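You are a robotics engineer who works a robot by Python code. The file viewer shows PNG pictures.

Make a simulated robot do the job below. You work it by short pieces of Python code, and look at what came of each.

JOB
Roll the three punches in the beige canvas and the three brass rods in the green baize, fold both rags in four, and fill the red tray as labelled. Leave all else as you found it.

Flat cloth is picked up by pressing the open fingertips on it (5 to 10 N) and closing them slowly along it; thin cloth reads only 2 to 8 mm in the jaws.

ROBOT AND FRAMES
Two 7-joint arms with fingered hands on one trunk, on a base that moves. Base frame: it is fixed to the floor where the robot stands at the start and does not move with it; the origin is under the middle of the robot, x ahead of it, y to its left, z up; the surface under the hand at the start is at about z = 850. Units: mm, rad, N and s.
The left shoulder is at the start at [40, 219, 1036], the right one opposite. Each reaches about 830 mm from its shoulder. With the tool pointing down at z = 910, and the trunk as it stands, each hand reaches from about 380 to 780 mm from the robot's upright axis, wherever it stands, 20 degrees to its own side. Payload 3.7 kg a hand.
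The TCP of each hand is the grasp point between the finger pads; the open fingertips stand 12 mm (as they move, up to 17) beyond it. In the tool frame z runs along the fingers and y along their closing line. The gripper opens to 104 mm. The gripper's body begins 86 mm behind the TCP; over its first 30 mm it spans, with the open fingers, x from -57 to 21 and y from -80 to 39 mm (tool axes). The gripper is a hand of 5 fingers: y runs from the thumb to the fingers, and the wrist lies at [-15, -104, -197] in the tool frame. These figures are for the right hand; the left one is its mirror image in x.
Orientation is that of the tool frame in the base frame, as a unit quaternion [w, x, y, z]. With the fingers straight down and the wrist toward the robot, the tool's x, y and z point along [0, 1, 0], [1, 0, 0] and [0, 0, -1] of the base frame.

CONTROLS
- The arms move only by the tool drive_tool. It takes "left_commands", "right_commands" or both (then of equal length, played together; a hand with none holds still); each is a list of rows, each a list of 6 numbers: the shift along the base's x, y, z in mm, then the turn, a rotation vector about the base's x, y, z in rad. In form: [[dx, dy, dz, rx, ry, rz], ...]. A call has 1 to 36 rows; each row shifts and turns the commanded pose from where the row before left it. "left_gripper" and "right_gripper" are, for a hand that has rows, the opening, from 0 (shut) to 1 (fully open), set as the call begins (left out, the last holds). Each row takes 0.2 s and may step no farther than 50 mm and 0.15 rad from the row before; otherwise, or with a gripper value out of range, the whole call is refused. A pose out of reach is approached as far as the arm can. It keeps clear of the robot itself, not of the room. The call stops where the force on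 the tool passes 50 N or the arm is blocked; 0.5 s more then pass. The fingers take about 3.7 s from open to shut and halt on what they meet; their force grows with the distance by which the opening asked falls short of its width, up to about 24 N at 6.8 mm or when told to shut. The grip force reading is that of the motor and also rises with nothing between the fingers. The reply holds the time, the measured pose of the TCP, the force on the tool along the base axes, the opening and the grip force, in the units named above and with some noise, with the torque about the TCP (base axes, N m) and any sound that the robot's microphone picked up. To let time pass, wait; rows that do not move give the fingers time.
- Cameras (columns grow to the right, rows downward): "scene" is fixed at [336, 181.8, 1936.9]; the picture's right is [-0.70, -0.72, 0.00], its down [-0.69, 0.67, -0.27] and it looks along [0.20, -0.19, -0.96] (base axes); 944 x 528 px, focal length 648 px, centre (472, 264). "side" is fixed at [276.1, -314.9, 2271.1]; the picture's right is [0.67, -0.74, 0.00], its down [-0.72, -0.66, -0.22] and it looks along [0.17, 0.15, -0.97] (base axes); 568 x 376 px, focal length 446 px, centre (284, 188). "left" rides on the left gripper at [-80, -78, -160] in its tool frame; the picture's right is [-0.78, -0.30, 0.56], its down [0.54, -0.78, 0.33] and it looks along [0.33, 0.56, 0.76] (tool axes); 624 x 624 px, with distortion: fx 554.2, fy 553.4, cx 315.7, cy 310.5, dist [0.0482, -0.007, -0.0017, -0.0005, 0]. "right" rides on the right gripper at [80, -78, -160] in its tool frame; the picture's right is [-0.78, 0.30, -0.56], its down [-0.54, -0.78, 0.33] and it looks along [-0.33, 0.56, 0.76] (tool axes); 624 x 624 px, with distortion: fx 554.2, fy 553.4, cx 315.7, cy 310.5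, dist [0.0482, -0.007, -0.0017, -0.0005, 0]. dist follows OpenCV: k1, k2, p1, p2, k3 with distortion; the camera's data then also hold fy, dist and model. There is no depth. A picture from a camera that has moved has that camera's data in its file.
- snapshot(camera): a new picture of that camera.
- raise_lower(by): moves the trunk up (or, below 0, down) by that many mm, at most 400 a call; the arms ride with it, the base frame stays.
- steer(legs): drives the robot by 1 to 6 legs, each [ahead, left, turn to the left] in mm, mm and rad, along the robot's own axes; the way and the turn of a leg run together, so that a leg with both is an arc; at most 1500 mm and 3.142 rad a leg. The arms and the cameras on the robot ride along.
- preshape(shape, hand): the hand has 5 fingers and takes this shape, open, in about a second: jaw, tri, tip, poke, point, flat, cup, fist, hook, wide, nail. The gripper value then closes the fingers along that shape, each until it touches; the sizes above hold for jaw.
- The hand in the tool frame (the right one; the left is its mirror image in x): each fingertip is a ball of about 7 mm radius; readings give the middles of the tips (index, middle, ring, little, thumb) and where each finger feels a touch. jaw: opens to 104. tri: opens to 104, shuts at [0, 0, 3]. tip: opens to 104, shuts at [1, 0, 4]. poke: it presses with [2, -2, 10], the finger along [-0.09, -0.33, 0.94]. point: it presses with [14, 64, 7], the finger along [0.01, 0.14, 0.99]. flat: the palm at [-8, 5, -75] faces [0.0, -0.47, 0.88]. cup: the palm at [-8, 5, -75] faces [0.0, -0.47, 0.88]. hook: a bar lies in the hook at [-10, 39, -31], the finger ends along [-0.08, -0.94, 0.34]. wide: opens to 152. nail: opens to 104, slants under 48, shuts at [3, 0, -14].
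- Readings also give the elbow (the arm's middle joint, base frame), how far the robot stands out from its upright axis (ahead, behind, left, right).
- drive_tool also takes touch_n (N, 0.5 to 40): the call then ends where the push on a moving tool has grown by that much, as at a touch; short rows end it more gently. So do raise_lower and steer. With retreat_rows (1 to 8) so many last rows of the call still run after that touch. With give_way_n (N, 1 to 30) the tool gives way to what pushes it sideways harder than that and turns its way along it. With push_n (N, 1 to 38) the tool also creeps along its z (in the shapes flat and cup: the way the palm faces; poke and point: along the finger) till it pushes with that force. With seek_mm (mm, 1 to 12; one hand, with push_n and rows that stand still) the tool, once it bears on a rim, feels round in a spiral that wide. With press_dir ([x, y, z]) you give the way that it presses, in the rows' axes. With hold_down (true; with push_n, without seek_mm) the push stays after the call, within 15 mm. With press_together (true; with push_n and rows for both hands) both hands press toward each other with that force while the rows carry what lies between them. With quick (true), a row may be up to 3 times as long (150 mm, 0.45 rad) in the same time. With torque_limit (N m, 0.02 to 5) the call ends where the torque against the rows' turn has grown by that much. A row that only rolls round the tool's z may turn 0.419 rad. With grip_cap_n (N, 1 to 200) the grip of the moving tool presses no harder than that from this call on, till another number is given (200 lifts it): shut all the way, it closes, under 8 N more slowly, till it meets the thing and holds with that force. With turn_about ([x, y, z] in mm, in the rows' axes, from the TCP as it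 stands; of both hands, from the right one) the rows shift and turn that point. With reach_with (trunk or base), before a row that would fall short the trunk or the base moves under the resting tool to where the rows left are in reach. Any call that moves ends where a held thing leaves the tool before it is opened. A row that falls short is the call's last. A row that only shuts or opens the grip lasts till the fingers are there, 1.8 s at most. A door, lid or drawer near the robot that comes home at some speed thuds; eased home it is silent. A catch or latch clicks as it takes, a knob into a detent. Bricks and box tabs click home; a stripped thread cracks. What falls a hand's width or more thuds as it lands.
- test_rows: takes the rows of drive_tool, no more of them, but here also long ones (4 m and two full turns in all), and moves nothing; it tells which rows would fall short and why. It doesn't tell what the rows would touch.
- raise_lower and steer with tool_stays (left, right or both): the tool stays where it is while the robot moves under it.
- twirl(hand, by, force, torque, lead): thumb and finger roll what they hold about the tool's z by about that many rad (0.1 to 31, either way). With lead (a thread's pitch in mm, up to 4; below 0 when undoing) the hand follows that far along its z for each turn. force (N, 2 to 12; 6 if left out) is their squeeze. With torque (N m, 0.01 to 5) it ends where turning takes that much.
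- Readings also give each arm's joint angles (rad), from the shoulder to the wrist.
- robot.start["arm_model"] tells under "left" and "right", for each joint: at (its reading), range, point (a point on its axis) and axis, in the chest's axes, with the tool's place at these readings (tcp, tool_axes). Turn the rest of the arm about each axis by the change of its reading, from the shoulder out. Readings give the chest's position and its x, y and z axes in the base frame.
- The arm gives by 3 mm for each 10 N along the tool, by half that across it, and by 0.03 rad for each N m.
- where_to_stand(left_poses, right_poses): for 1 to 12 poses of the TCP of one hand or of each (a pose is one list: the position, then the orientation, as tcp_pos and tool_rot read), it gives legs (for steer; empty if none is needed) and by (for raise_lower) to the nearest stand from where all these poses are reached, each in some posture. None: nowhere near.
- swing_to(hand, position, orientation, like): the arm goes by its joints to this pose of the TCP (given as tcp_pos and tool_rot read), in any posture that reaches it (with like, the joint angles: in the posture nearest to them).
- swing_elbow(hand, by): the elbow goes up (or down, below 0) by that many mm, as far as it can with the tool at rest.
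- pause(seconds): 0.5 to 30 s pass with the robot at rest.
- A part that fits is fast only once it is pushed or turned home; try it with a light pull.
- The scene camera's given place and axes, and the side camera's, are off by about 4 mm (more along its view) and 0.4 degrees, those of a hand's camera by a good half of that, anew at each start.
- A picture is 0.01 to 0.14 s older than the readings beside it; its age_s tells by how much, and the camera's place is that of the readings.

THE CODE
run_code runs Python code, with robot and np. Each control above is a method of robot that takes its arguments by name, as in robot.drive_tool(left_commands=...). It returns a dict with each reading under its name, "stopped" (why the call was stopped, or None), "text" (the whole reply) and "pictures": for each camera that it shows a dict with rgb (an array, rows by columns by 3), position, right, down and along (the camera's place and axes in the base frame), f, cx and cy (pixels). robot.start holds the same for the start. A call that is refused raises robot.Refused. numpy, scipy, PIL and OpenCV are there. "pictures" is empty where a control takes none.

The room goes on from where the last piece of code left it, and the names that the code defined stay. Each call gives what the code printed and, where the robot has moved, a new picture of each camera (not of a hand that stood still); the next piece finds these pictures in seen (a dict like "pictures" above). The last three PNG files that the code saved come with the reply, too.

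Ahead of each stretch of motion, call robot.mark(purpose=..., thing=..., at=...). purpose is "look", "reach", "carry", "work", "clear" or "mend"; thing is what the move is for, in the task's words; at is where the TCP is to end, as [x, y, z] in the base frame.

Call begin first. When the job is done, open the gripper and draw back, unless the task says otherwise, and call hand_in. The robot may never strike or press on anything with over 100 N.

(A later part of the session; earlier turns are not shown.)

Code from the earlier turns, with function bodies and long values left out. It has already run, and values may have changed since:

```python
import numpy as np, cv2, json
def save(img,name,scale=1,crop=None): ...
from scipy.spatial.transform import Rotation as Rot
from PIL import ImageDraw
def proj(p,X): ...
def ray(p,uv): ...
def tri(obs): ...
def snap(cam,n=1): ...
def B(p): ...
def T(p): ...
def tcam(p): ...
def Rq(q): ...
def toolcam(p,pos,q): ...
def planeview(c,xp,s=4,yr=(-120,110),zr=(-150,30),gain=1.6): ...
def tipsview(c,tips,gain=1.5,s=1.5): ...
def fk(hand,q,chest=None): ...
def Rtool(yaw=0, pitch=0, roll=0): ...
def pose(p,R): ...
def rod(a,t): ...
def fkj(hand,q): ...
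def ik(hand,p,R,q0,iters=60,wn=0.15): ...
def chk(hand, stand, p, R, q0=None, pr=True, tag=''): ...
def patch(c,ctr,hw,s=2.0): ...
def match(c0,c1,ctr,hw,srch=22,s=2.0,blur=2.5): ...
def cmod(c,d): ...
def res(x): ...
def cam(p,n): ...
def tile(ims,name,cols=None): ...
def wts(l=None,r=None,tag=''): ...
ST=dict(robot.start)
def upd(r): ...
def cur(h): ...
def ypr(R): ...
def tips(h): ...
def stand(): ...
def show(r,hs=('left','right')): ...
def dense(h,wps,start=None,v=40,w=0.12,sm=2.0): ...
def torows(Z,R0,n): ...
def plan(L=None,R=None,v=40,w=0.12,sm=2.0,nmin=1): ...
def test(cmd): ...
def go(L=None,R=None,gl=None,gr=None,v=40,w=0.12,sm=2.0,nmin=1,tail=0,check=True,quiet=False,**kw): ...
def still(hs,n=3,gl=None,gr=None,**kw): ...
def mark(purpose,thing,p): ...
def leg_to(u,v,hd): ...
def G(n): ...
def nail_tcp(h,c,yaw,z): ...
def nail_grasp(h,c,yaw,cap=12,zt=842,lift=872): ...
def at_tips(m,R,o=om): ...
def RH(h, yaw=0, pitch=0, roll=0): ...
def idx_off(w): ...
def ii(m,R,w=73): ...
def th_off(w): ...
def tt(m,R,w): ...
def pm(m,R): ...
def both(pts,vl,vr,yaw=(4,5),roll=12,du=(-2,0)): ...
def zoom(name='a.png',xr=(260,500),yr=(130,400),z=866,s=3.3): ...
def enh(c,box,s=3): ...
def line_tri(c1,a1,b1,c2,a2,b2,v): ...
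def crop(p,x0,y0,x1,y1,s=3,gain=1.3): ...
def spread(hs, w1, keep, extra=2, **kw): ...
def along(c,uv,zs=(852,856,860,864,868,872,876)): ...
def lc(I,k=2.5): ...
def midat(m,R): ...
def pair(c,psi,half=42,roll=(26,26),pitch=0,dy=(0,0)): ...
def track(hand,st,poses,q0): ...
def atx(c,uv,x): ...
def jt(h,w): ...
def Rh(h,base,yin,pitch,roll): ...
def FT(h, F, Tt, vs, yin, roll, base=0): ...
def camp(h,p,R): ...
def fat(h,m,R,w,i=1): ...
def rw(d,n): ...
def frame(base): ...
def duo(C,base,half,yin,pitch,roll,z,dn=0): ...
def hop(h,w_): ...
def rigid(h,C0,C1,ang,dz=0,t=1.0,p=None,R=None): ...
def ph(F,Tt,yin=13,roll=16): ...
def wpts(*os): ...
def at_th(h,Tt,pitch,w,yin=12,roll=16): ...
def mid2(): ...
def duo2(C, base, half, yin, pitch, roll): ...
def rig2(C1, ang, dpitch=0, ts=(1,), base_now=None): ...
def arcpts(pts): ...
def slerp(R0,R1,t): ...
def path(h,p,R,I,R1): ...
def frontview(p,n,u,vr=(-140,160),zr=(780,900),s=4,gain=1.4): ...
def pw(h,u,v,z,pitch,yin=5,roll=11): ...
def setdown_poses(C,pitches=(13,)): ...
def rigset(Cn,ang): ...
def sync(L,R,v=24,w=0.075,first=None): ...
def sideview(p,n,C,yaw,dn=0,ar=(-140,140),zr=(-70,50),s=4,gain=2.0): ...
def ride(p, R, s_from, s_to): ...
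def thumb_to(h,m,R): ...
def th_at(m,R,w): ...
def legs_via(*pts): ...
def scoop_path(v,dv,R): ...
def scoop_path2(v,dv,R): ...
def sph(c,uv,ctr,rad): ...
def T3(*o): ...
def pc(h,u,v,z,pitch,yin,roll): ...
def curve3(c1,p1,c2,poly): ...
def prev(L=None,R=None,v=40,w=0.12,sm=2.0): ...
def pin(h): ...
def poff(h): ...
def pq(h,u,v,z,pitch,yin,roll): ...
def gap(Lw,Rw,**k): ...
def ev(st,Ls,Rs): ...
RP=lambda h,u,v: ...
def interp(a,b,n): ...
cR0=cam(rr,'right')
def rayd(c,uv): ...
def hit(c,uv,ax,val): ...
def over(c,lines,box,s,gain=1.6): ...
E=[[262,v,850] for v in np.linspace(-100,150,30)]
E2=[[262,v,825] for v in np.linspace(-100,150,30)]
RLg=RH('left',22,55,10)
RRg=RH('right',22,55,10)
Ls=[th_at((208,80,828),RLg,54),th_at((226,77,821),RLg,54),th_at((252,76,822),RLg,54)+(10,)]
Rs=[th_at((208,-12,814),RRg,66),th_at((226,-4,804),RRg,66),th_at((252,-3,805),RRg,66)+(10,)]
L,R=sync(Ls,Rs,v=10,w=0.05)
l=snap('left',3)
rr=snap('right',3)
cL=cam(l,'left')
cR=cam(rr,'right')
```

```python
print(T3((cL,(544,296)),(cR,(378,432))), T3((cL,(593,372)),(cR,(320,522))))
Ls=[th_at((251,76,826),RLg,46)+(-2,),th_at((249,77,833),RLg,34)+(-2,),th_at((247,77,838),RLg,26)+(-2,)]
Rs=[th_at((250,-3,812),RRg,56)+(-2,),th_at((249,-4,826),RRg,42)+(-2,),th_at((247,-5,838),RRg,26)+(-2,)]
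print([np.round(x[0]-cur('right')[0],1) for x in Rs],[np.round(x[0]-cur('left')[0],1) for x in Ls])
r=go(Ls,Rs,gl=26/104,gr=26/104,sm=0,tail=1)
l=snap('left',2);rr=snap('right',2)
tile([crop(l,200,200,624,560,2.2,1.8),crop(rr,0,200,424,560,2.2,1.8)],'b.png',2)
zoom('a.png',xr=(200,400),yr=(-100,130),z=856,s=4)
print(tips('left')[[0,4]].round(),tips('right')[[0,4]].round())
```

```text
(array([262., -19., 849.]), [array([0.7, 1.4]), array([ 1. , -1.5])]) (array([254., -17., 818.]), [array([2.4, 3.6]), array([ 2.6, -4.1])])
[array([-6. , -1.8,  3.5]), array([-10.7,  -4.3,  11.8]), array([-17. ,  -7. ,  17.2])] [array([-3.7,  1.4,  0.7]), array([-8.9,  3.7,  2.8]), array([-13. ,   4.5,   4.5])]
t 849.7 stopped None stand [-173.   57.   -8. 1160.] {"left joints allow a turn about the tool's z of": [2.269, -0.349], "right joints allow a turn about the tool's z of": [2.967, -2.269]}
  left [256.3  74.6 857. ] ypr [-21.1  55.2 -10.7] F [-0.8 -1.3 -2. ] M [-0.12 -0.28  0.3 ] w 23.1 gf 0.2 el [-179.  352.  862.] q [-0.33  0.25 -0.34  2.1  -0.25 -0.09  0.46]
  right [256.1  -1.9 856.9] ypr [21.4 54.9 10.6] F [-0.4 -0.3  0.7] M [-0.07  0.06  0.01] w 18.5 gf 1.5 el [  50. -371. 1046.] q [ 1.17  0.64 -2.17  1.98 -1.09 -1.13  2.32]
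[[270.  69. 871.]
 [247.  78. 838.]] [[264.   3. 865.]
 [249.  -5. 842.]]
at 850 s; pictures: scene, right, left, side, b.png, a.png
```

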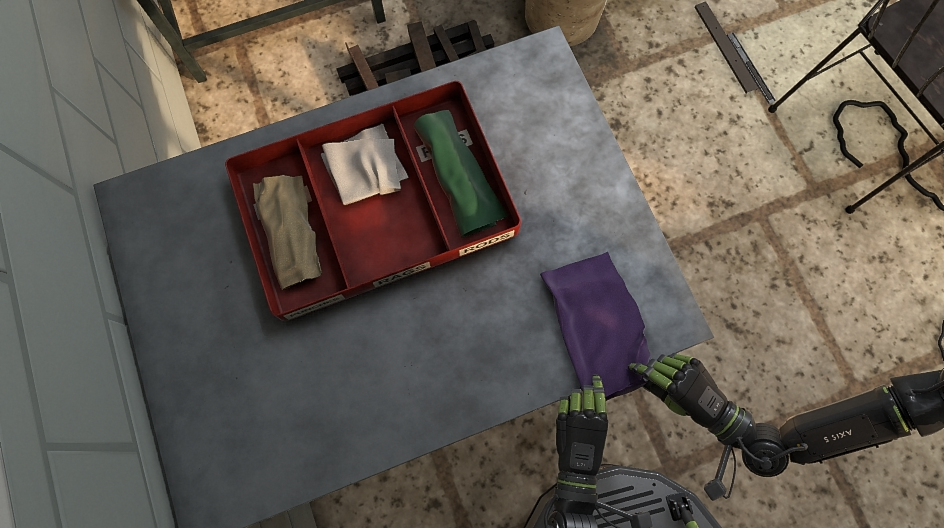

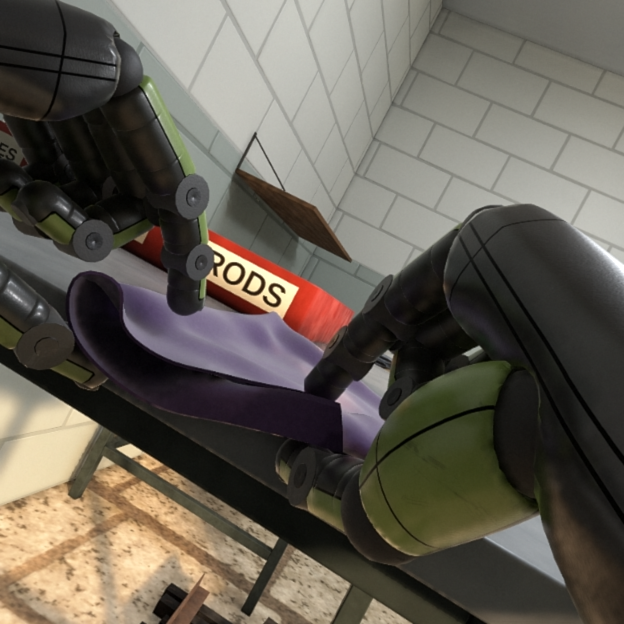

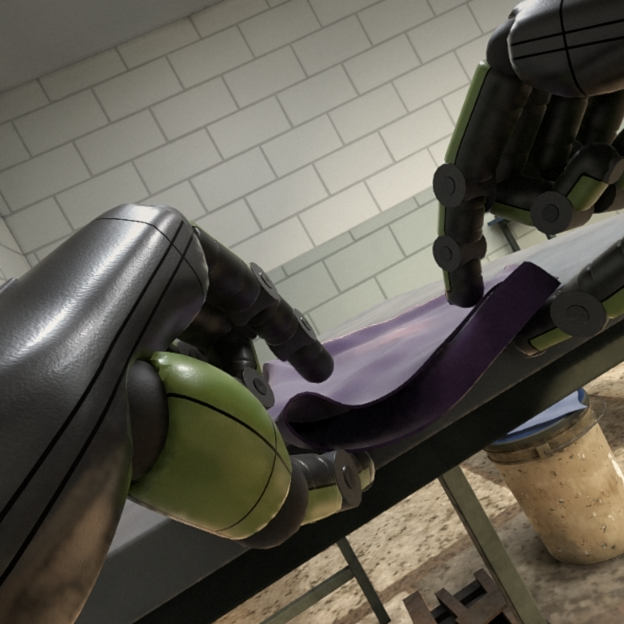

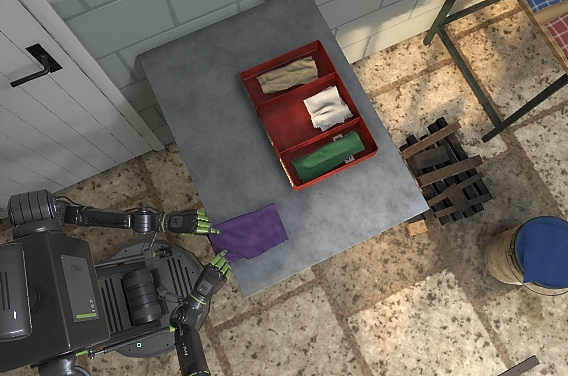

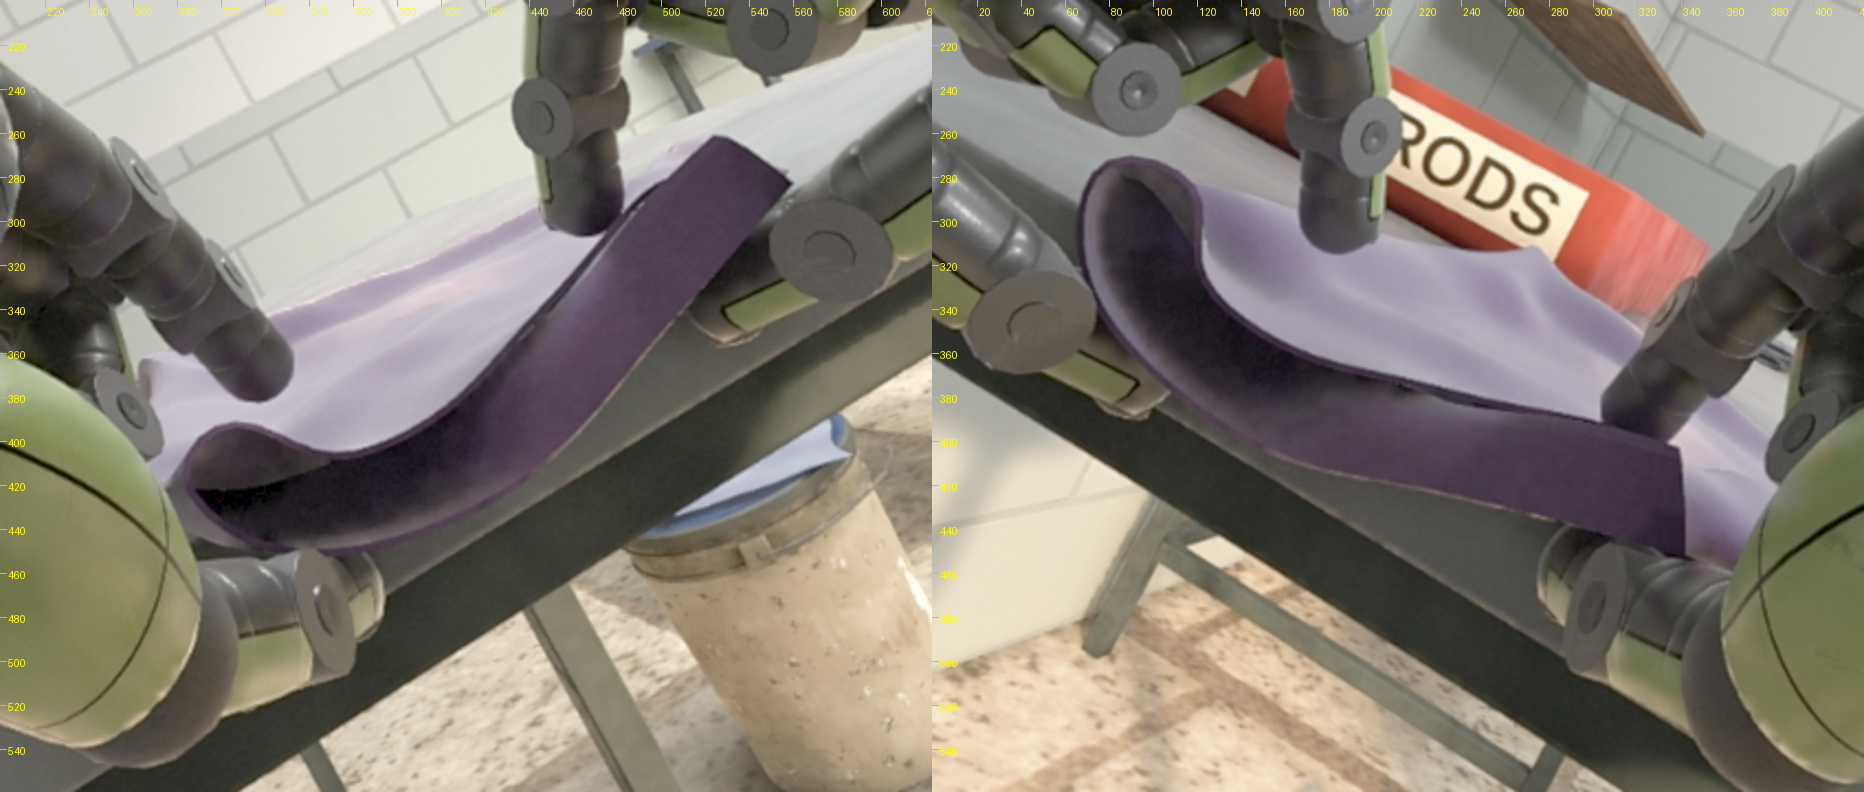

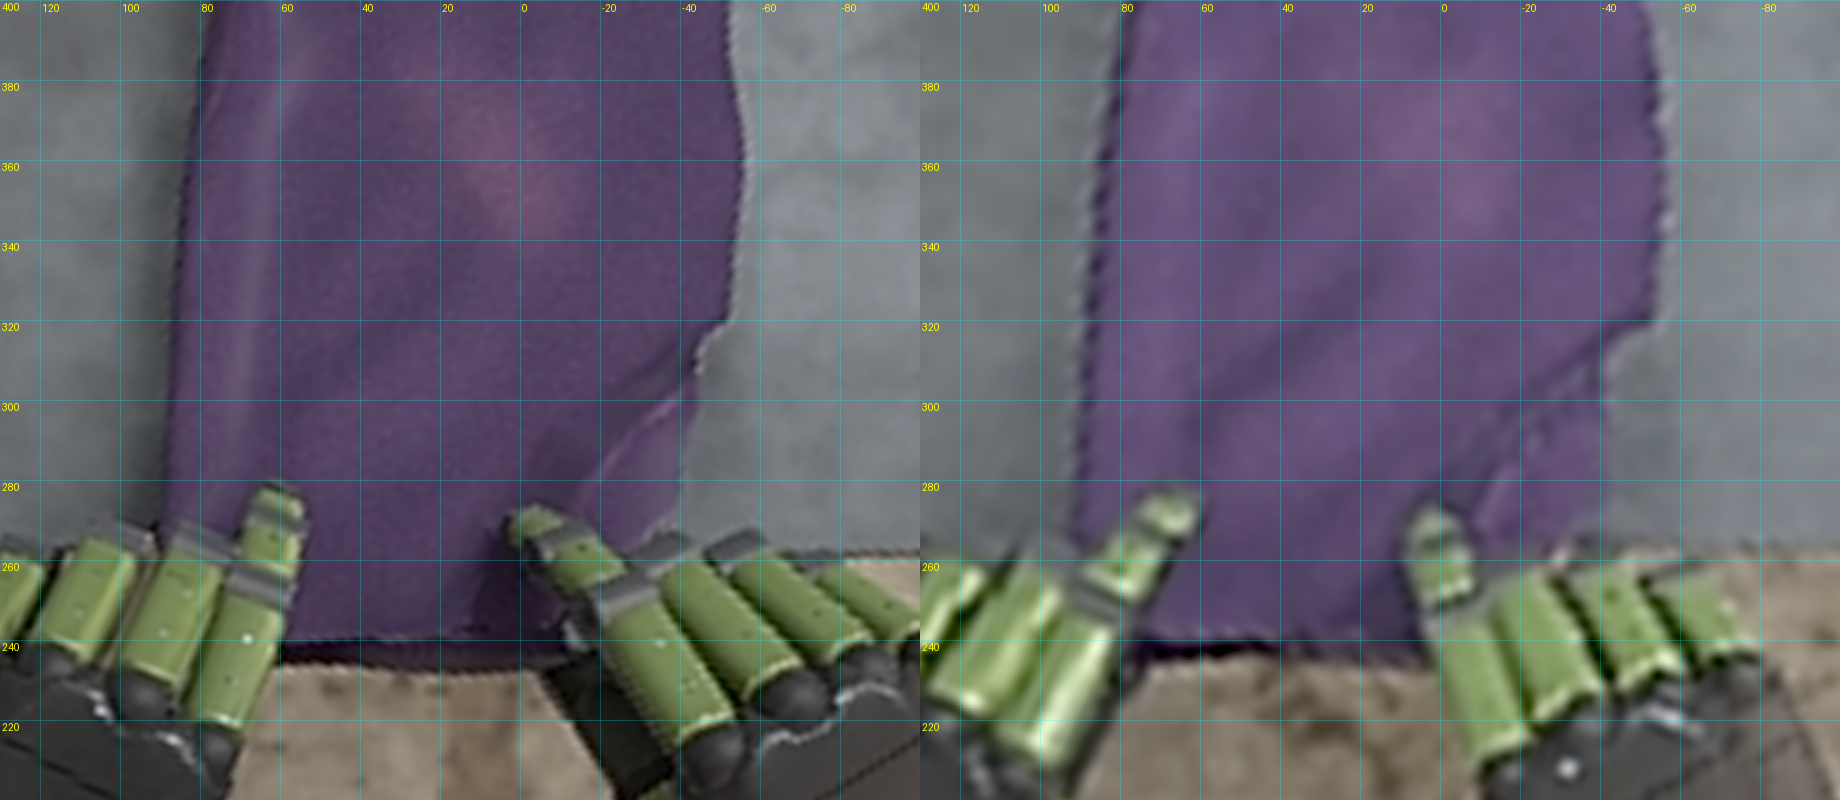

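```python
pl,Rl=cur('left'); pr_,Rr=cur('right')
r=go([(pl+[-2,1,2],Rl,-3)],[(pr_+[-1,1,2],Rr,-3)],gl=0,gr=0,sm=0,tail=5)
print(tips('left')[[0,4]].round(),tips('right')[[0,4]].round())
l=snap('left',2);rr=snap('right',2)
tile([crop(l,200,200,624,560,2.2,1.8),crop(rr,0,200,424,560,2.2,1.8)],'b.png',2)
```

```text
t 851.8 stopped None stand [-173.   57.   -8. 1160.] {'left_mean force': [-1.16, -0.94, -1.42], 'right_mean force': [-0.62, 0.04, 0.88], "left joints allow a turn about the tool's z of": [2.269, -0.349], "right joints allow a turn about the tool's z of": [2.967, -2.269]}
  left [254.1  74.9 859.5] ypr [-21.1  55.2 -10.7] F [-0.5 -1.5 -1.1] M [-0.16 -0.32  0.27] w 0.0 gf 11.8 el [-180.  352.  863.] q [-0.34  0.25 -0.34  2.12 -0.24 -0.1   0.46]
  right [255.1  -1.3 859. ] ypr [21.4 54.9 10.6] F [-0.6 -0.2  0.8] M [-0.06  0.06  0.  ] w 8.8 gf 13.3 el [  50. -371. 1047.] q [ 1.17  0.64 -2.16  1.99 -1.08 -1.13  2.31]
[[261.  70. 862.]
 [253.  74. 851.]] [[258.   3. 863.]
 [251.  -3. 852.]]
at 852 s; pictures: scene, right, left, side, b.png
```

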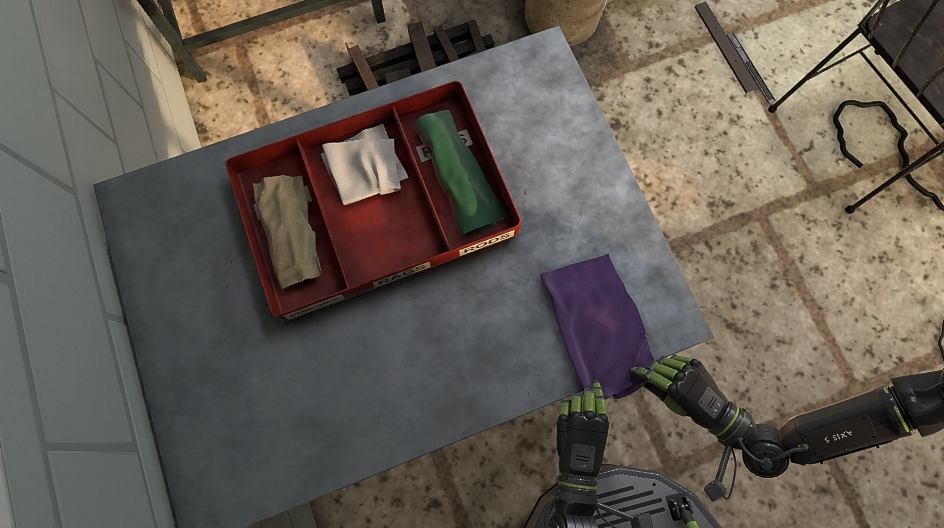

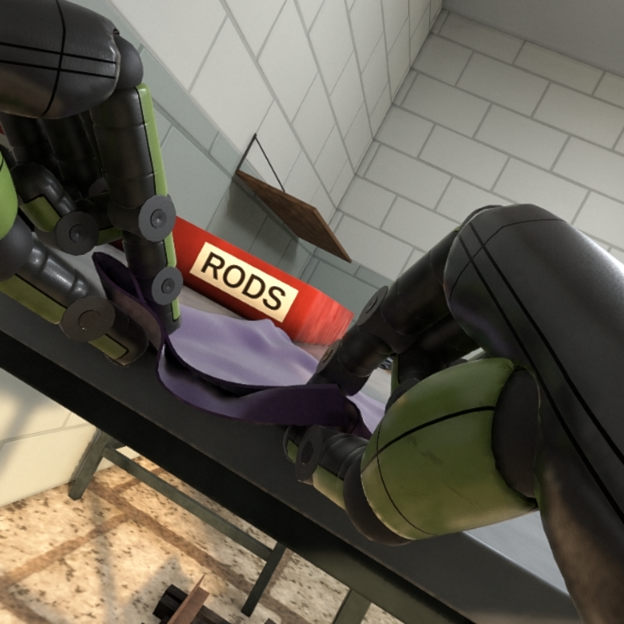

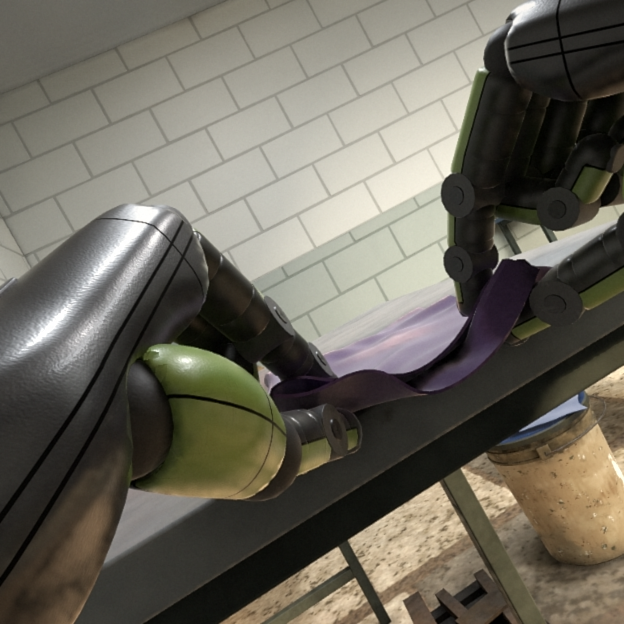

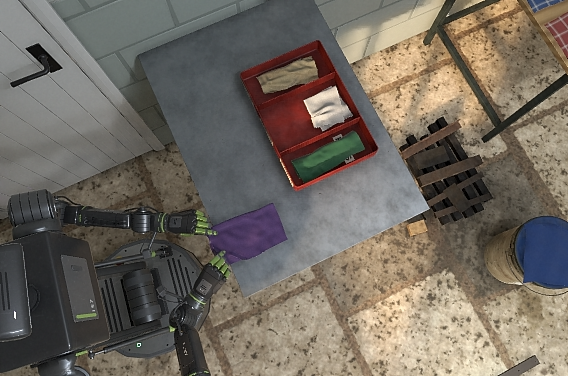

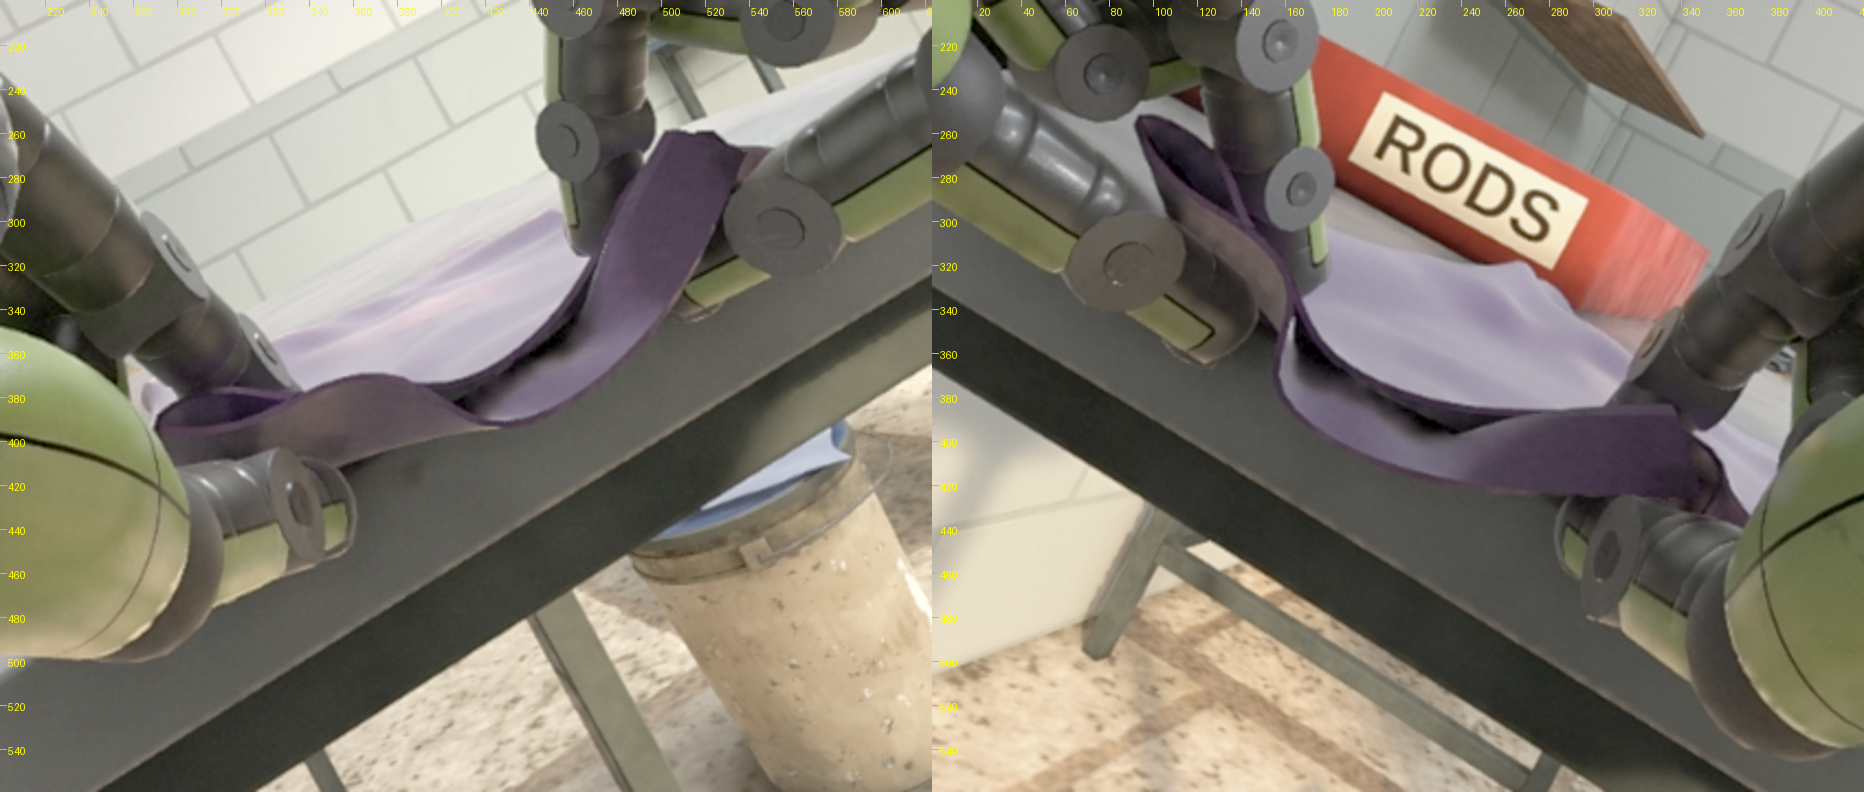

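```python
RL0=cur('left')[1]; RR0=cur('right')[1]
print(pin('left'),pin('right'))
def pair(u,v,z,phi,g=80,hd=0,skew=(0,0)):
    Q=Rot.from_euler('z',hd,degrees=True).as_matrix(); Rp=Q@Rot.from_euler('y',phi,degrees=True).as_matrix()
    c=np.array([u,v,z],float); d=Q@np.array([skew[0]/2,g/2,skew[1]/2])
    Rl=Rp@RL0; Rr=Rp@RR0
    return (c+d-Rl@poff('left'),Rl),(c-d-Rr@poff('right'),Rr)
def pairs(W,**k):
    P=[pair(*w,**k) for w in W]; return [p[0] for p in P],[p[1] for p in P]
qL=np.array(ST['left_joint angles']); qR=np.array(ST['right_joint angles'])
lift=[(275,35,910,8),(320,30,990,22),(390,20,1075,35),(470,5,1145,42)]
Ls,Rs=pairs(lift); ev(stand(),Ls,Rs)
qL=track('left',stand(),Ls,qL)[-1][3]; qR=track('right',stand(),Rs,qR)[-1][3]
fold=[(714,290,1114,42),(675,290,1075,42),(635,290,1045,40),(600,290,1010,40),(563,290,975,42),(548,290,958,45),(590,290,962,55),(640,290,940,62),(678,290,905,68),(690,290,878,70)]
Ls,Rs=pairs(fold)
for st in [(47,261,0,1160),(47,261,0,1220),(20,261,0,1200),(70,261,0,1220),(47,240,0,1260)]:
    ev(st,Ls,Rs)
    for h,W,q in (('left',Ls,qL),('right',Rs,qR)): print('   ',h,[np.round(t[2]).astype(int).tolist() for t in track(h,st,W,q)[::3]])
print(ypr(Ls[-1][1]),ypr(Rs[-1][1]))
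```

```text
[256.984867    72.14456954 856.67084221] [ 2.54830404e+02 -2.27362517e-01  8.57435689e+02]
(np.float64(-172.78050476208156), np.float64(56.82919297474069), np.float64(-8.052171582907468), 1160.0) left err [0. 0. 0. 0.] mg [0.21 0.18 0.52 0.65] el [ 202.  338. 1096.]
(np.float64(-172.78050476208156), np.float64(56.82919297474069), np.float64(-8.052171582907468), 1160.0) right err [0. 0. 0. 0.] mg [0.38 0.39 0.75 0.82] el [ 113. -316. 1212.]
  cams [127, 127, 127, 127] Lcam-Rtcp [-121, 105, 156]
(47, 261, 0, 1160) left err [0. 0. 0. 0. 0. 0. 0. 0. 0. 0.] mg [0.78 0.85 0.76 0.61 0.48 0.46 0.74 0.9  0.79 0.72] el [ 377.  562. 1054.]
(47, 261, 0, 1160) right err [0. 0. 0. 0. 0. 0. 0. 0. 0. 0.] mg [0.83 0.93 0.81 0.65 0.53 0.51 0.79 0.87 0.71 0.62] el [ 389.   -8. 1070.]
  cams [127, 127, 127, 127, 127, 127, 127, 127, 127, 127] Lcam-Rtcp [-33, 105, 194]
    left [[382, 585, 1098], [308, 667, 1028], [317, 664, 1038], [377, 562, 1054]]
    right [[384, -71, 1194], [346, -138, 1114], [351, -124, 1093], [389, -8, 1070]]
(47, 261, 0, 1220) left err [0. 0. 0. 0. 0. 0. 0. 0. 0. 0.] mg [0.79 0.89 0.77 0.63 0.53 0.52 0.78 0.9  0.74 0.65] el [ 370.  541. 1087.]
(47, 261, 0, 1220) right err [0. 0. 0. 0. 0. 0. 0. 0. 0. 0.] mg [0.85 0.94 0.81 0.68 0.58 0.56 0.83 0.85 0.66 0.55] el [ 383.   14. 1105.]
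  cams [127, 127, 127, 127, 127, 127, 127, 127, 127, 127] Lcam-Rtcp [-33, 105, 194]
    left [[370, 590, 1120], [286, 659, 1047], [298, 653, 1056], [370, 541, 1087]]
    right [[383, -78, 1225], [338, -136, 1134], [342, -120, 1117], [383, 14, 1105]]
(20, 261, 0, 1200) left err [0. 0. 0. 0. 0. 0. 0. 0. 0. 0.] mg [0.73 0.84 0.89 0.74 0.62 0.6  0.89 0.84 0.65 0.37] el [ 363.  501. 1104.]
(20, 261, 0, 1200) right err [0. 0. 0. 0. 0. 0. 0. 0. 0. 1.] mg [0.77 0.88 0.93 0.78 0.67 0.65 0.93 0.79 0.56 0.1 ] el [ 368.   84. 1127.]
  cams [127, 127, 127, 127, 127, 127, 127, 127, 127, 127] Lcam-Rtcp [-33, 105, 194]
    left [[357, 570, 1125], [279, 649, 1041], [290, 643, 1051], [363, 501, 1104]]
    right [[365, -53, 1211], [322, -126, 1129], [327, -109, 1112], [368, 84, 1127]]
(70, 261, 0, 1220) left err [0. 0. 0. 0. 0. 0. 0. 0. 0. 0.] mg [0.84 0.86 0.66 0.54 0.44 0.43 0.68 0.95 0.81 0.74] el [ 379.  569. 1074.]
(70, 261, 0, 1220) right err [0. 0. 0. 0. 0. 0. 0. 0. 0. 0.] mg [0.9  0.91 0.71 0.59 0.49 0.48 0.73 0.9  0.74 0.65] el [ 397.  -19. 1096.]
  cams [127, 127, 127, 127, 127, 127, 127, 127, 127, 127] Lcam-Rtcp [-33, 105, 194]
    left [[384, 603, 1112], [298, 669, 1046], [310, 665, 1054], [379, 569, 1074]]
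    right [[399, -94, 1227], [354, -144, 1132], [357, -130, 1114], [397, -19, 1096]]
(47, 240, 0, 1260) left err [0. 0. 0. 0. 0. 0. 0. 0. 0. 0.] mg [0.84 0.92 0.79 0.67 0.58 0.57 0.83 0.9  0.72 0.54] el [ 367.  510. 1116.]
(47, 240, 0, 1260) right err [0. 0. 0. 0. 0. 0. 0. 0. 0. 0.] mg [0.8  0.88 0.86 0.74 0.65 0.64 0.9  0.78 0.57 0.33] el [ 382.   42. 1139.]
  cams [127, 127, 127, 127, 127, 127, 127, 127, 127, 127] Lcam-Rtcp [-33, 105, 194]
    left [[355, 581, 1138], [261, 643, 1067], [277, 635, 1075], [367, 510, 1116]]
    right [[388, -85, 1245], [339, -137, 1145], [342, -121, 1131], [382, 42, 1139]]
[-12.2 -12.7 -31. ] [ 12.4 -12.9  31.3]
at 852 s; pictures: none, as the robot has not moved
```

```python
def pair2(u,v,z,pitch,yin,roll,g=80,hd=0,sk=(0,0),dl=(0,0,0),dr=(0,0,0)):
    Q=Rot.from_euler('z',hd,degrees=True).as_matrix()
    c=np.array([u,v,z],float); d=Q@np.array([sk[0]/2,g/2,sk[1]/2])
    Rl=Q@RH('left',yin+dl[1],pitch+dl[0],roll+dl[2]); Rr=Q@RH('right',yin+dr[1],pitch+dr[0],roll+dr[2])
    return (c+d-Rl@poff('left'),Rl),(c-d-Rr@poff('right'),Rr)
def pairs2(W):
    P=[pair2(*w[:-1],**w[-1]) if isinstance(w[-1],dict) else pair2(*w) for w in W]; return [p[0] for p in P],[p[1] for p in P]
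mark('carry','purple rag',(470,10,1140))
Ls,Rs=pairs2([(262,36,895,50,22,11,76),(300,34,975,38,23,14,80,-2),(375,26,1060,25,25,16,81,-5),(455,12,1135,16,26,17,81,-8)])
L,R=sync(Ls,Rs,v=24)
prev(L,R); gap(L,R)
r=go(L,R)
l=snap('left',2);rr=snap('right',2)
tile([crop(l,0,0,624,624,1.5,1.6),crop(rr,0,0,624,624,1.5,1.6)],'b.png',2)
sc=cam(snap('scene',3),'scene'); sd=cam(snap('side',3),'side')
tile([crop(sc,520,130,760,370,4,1.5),crop(sd,210,160,350,300,6.8,1.5)],'a.png',2)
print(tips('left')[[0,4]].round(),tips('right')[[0,4]].round())
```

```text
left err 0.0 margin 0.16 elbows [[-180, 352, 865], [-72, 411, 878], [76, 424, 947], [162, 403, 1044], [199, 367, 1124]]
right err 0.0 margin 0.33 elbows [[-25, -388, 979], [-12, -402, 1009], [45, -399, 1099], [83, -368, 1167], [114, -321, 1192]]
cam dist [119, 125, 135, 143, 146, 147, 145, 141, 138] tcp dist [76, 78, 81, 83, 83, 84, 84, 84, 84]
pinch gap [72, 73, 76, 78, 79, 80, 80, 80, 80, 80, 80, 80]
t 855.7 stopped None stand [-173.   57.   -8. 1158.] {"left joints allow a turn about the tool's z of": [1.047, -2.094], "right joints allow a turn about the tool's z of": [0.0, -1.047]}
  left [ 459.4   53.4 1140.1] ypr [-34.2  16.2 -17.2] F [-1.8 -4.8  0.2] M [-0.01 -0.07  0.11] w 0.0 gf 12.1 el [ 199.  329. 1090.] q [ 1.28  0.35 -0.52  1.36  1.07 -1.4   0.23]
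  right [ 449.7  -24.9 1138.1] ypr [18.  15.7 17.2] F [ 0.3  4.6 -0.2] M [ 0.06 -0.09 -0.05] w 8.4 gf 14.1 el [  61. -240. 1370.] q [ 2.36  0.17 -2.57  1.32  0.02  0.32  2.83]
[[ 464.   47. 1137.]
 [ 458.   57. 1133.]] [[ 455.  -21. 1139.]
 [ 441.  -26. 1135.]]
at 858 s; pictures: scene, right, left, side, b.png, a.png
```

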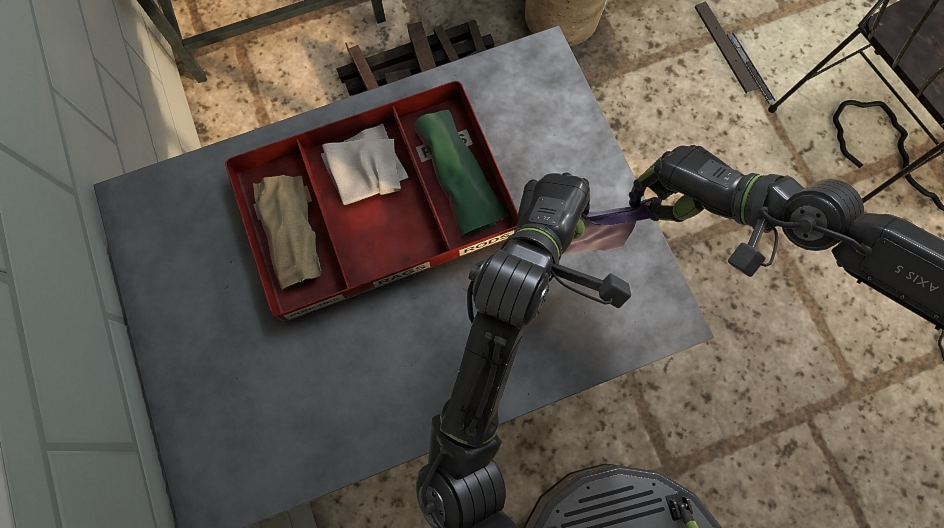

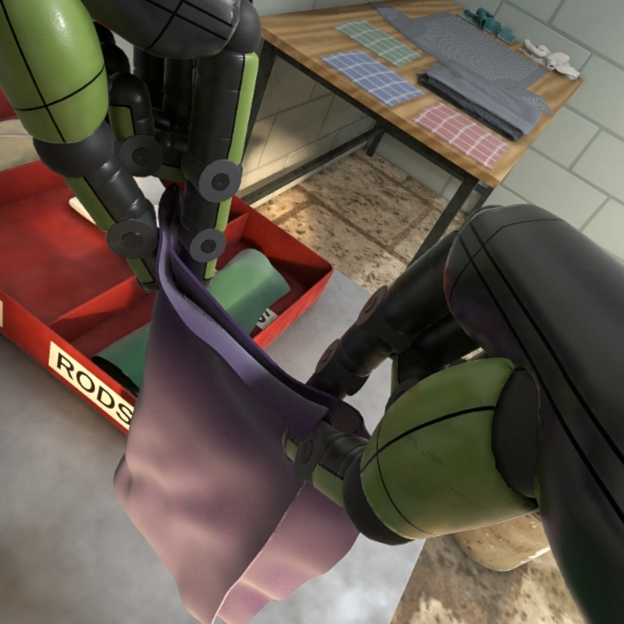

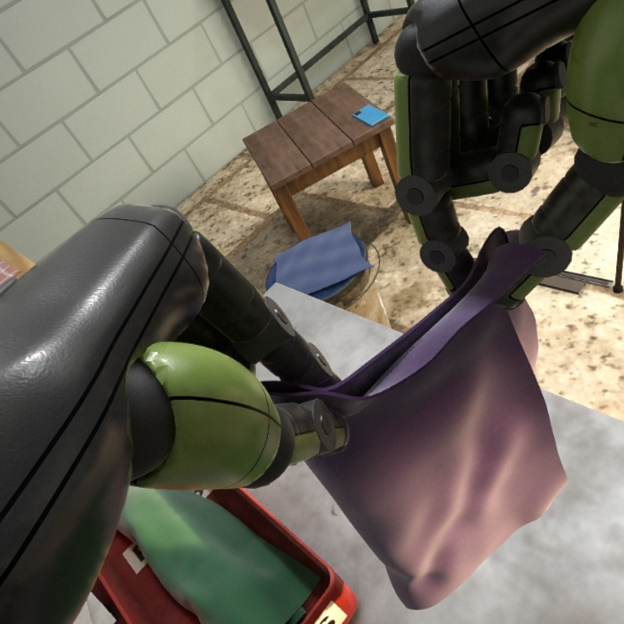

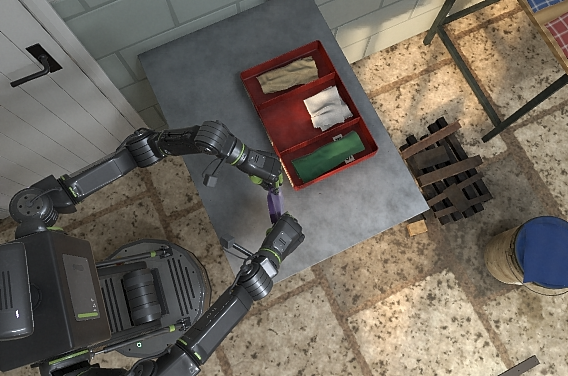

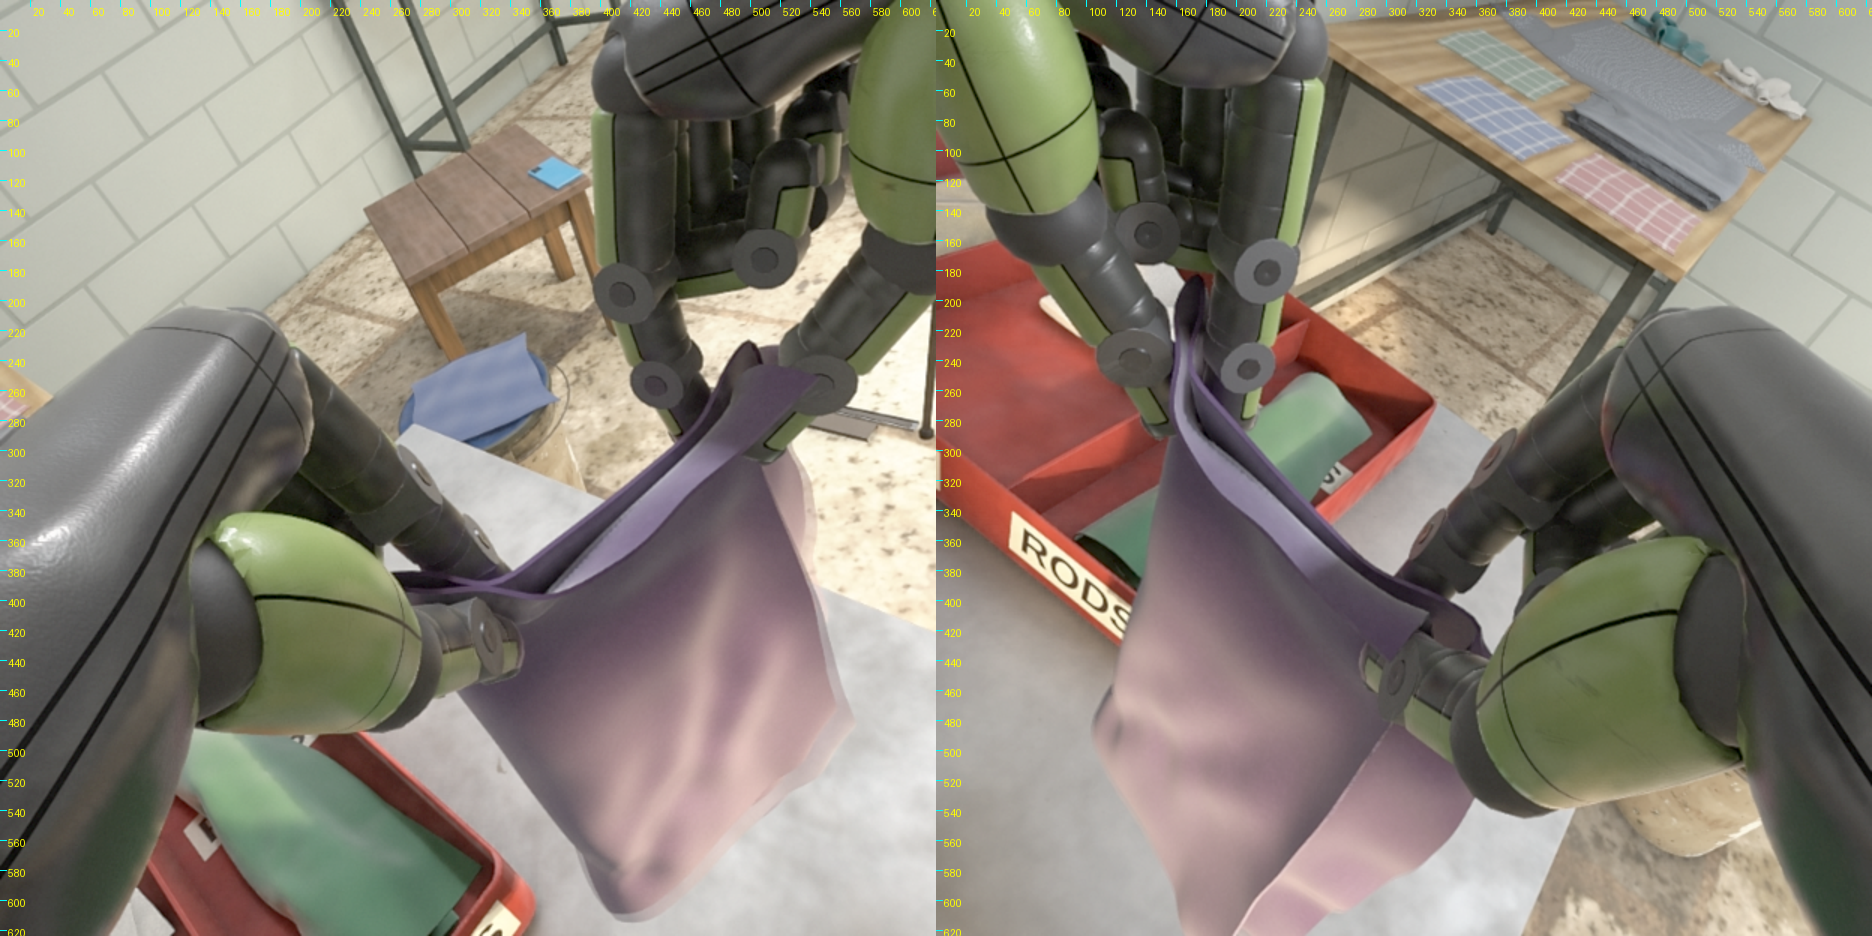

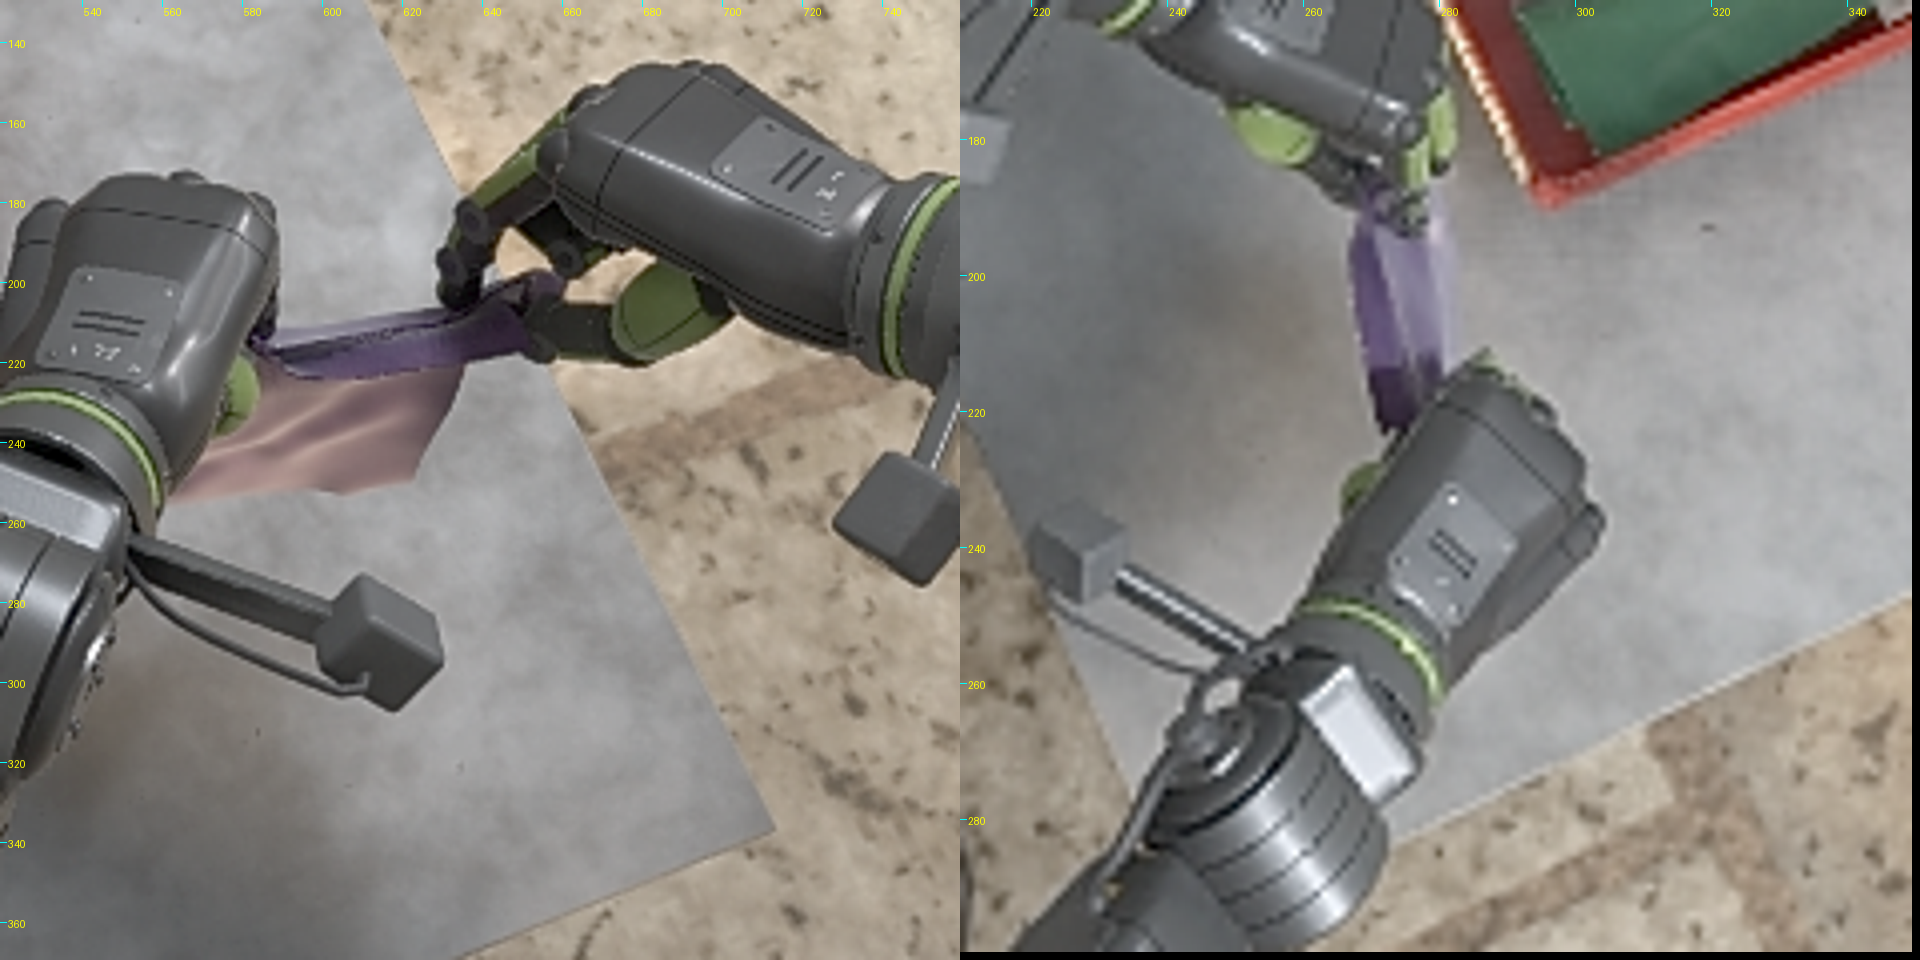

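```python
l=snap('left',2);rr=snap('right',2); sc=cam(snap('scene',3),'scene'); sd=cam(snap('side',3),'side')
cL=cam(l,'left');cR=cam(rr,'right')
tile([crop(l,280,270,624,624,2.6,1.4),crop(rr,80,270,424,624,2.6,1.4)],'b.png',2)
print('open bottom',T3((cL,(567,482)),(sc,(623,249))))
print('fold bottom',T3((cL,(412,608)),(cR,(114,484))))
for uv in [(305,485),(280,530),(250,575),(215,620),(360,535),(330,567),(270,600),(235,622),(140,400),(125,450)]: print(uv,hit(cR,uv,0,452))
print(pin('left'),pin('right'))
```

```text
open bottom (array([441., -46., 944.]), [array([ 1.2, -0.5]), array([-0.5, -0.1])])
fold bottom (array([495.,  64., 899.]), [array([-0.2, -0.4]), array([-0.3,  0.3])])
(305, 485) [ 452.   -40.3 1100.7]
(280, 530) [ 452.   -43.4 1063.9]
(250, 575) [ 452.   -45.4 1015.4]
(215, 620) [452.  -45.8 948.8]
(360, 535) [ 452.   -68.2 1097.5]
(330, 567) [ 452.   -68.9 1066.3]
(270, 600) [ 452.   -60.2 1009.1]
(235, 622) [452.  -54.7 963.9]
(140, 400) [ 452.    38.7 1074.6]
(125, 450) [ 452.    38.6 1031.7]
[ 460.89713135   52.14253299 1135.40292218] [ 448.03255558  -23.20476238 1136.88061442]
at 859 s; pictures: b.png
```

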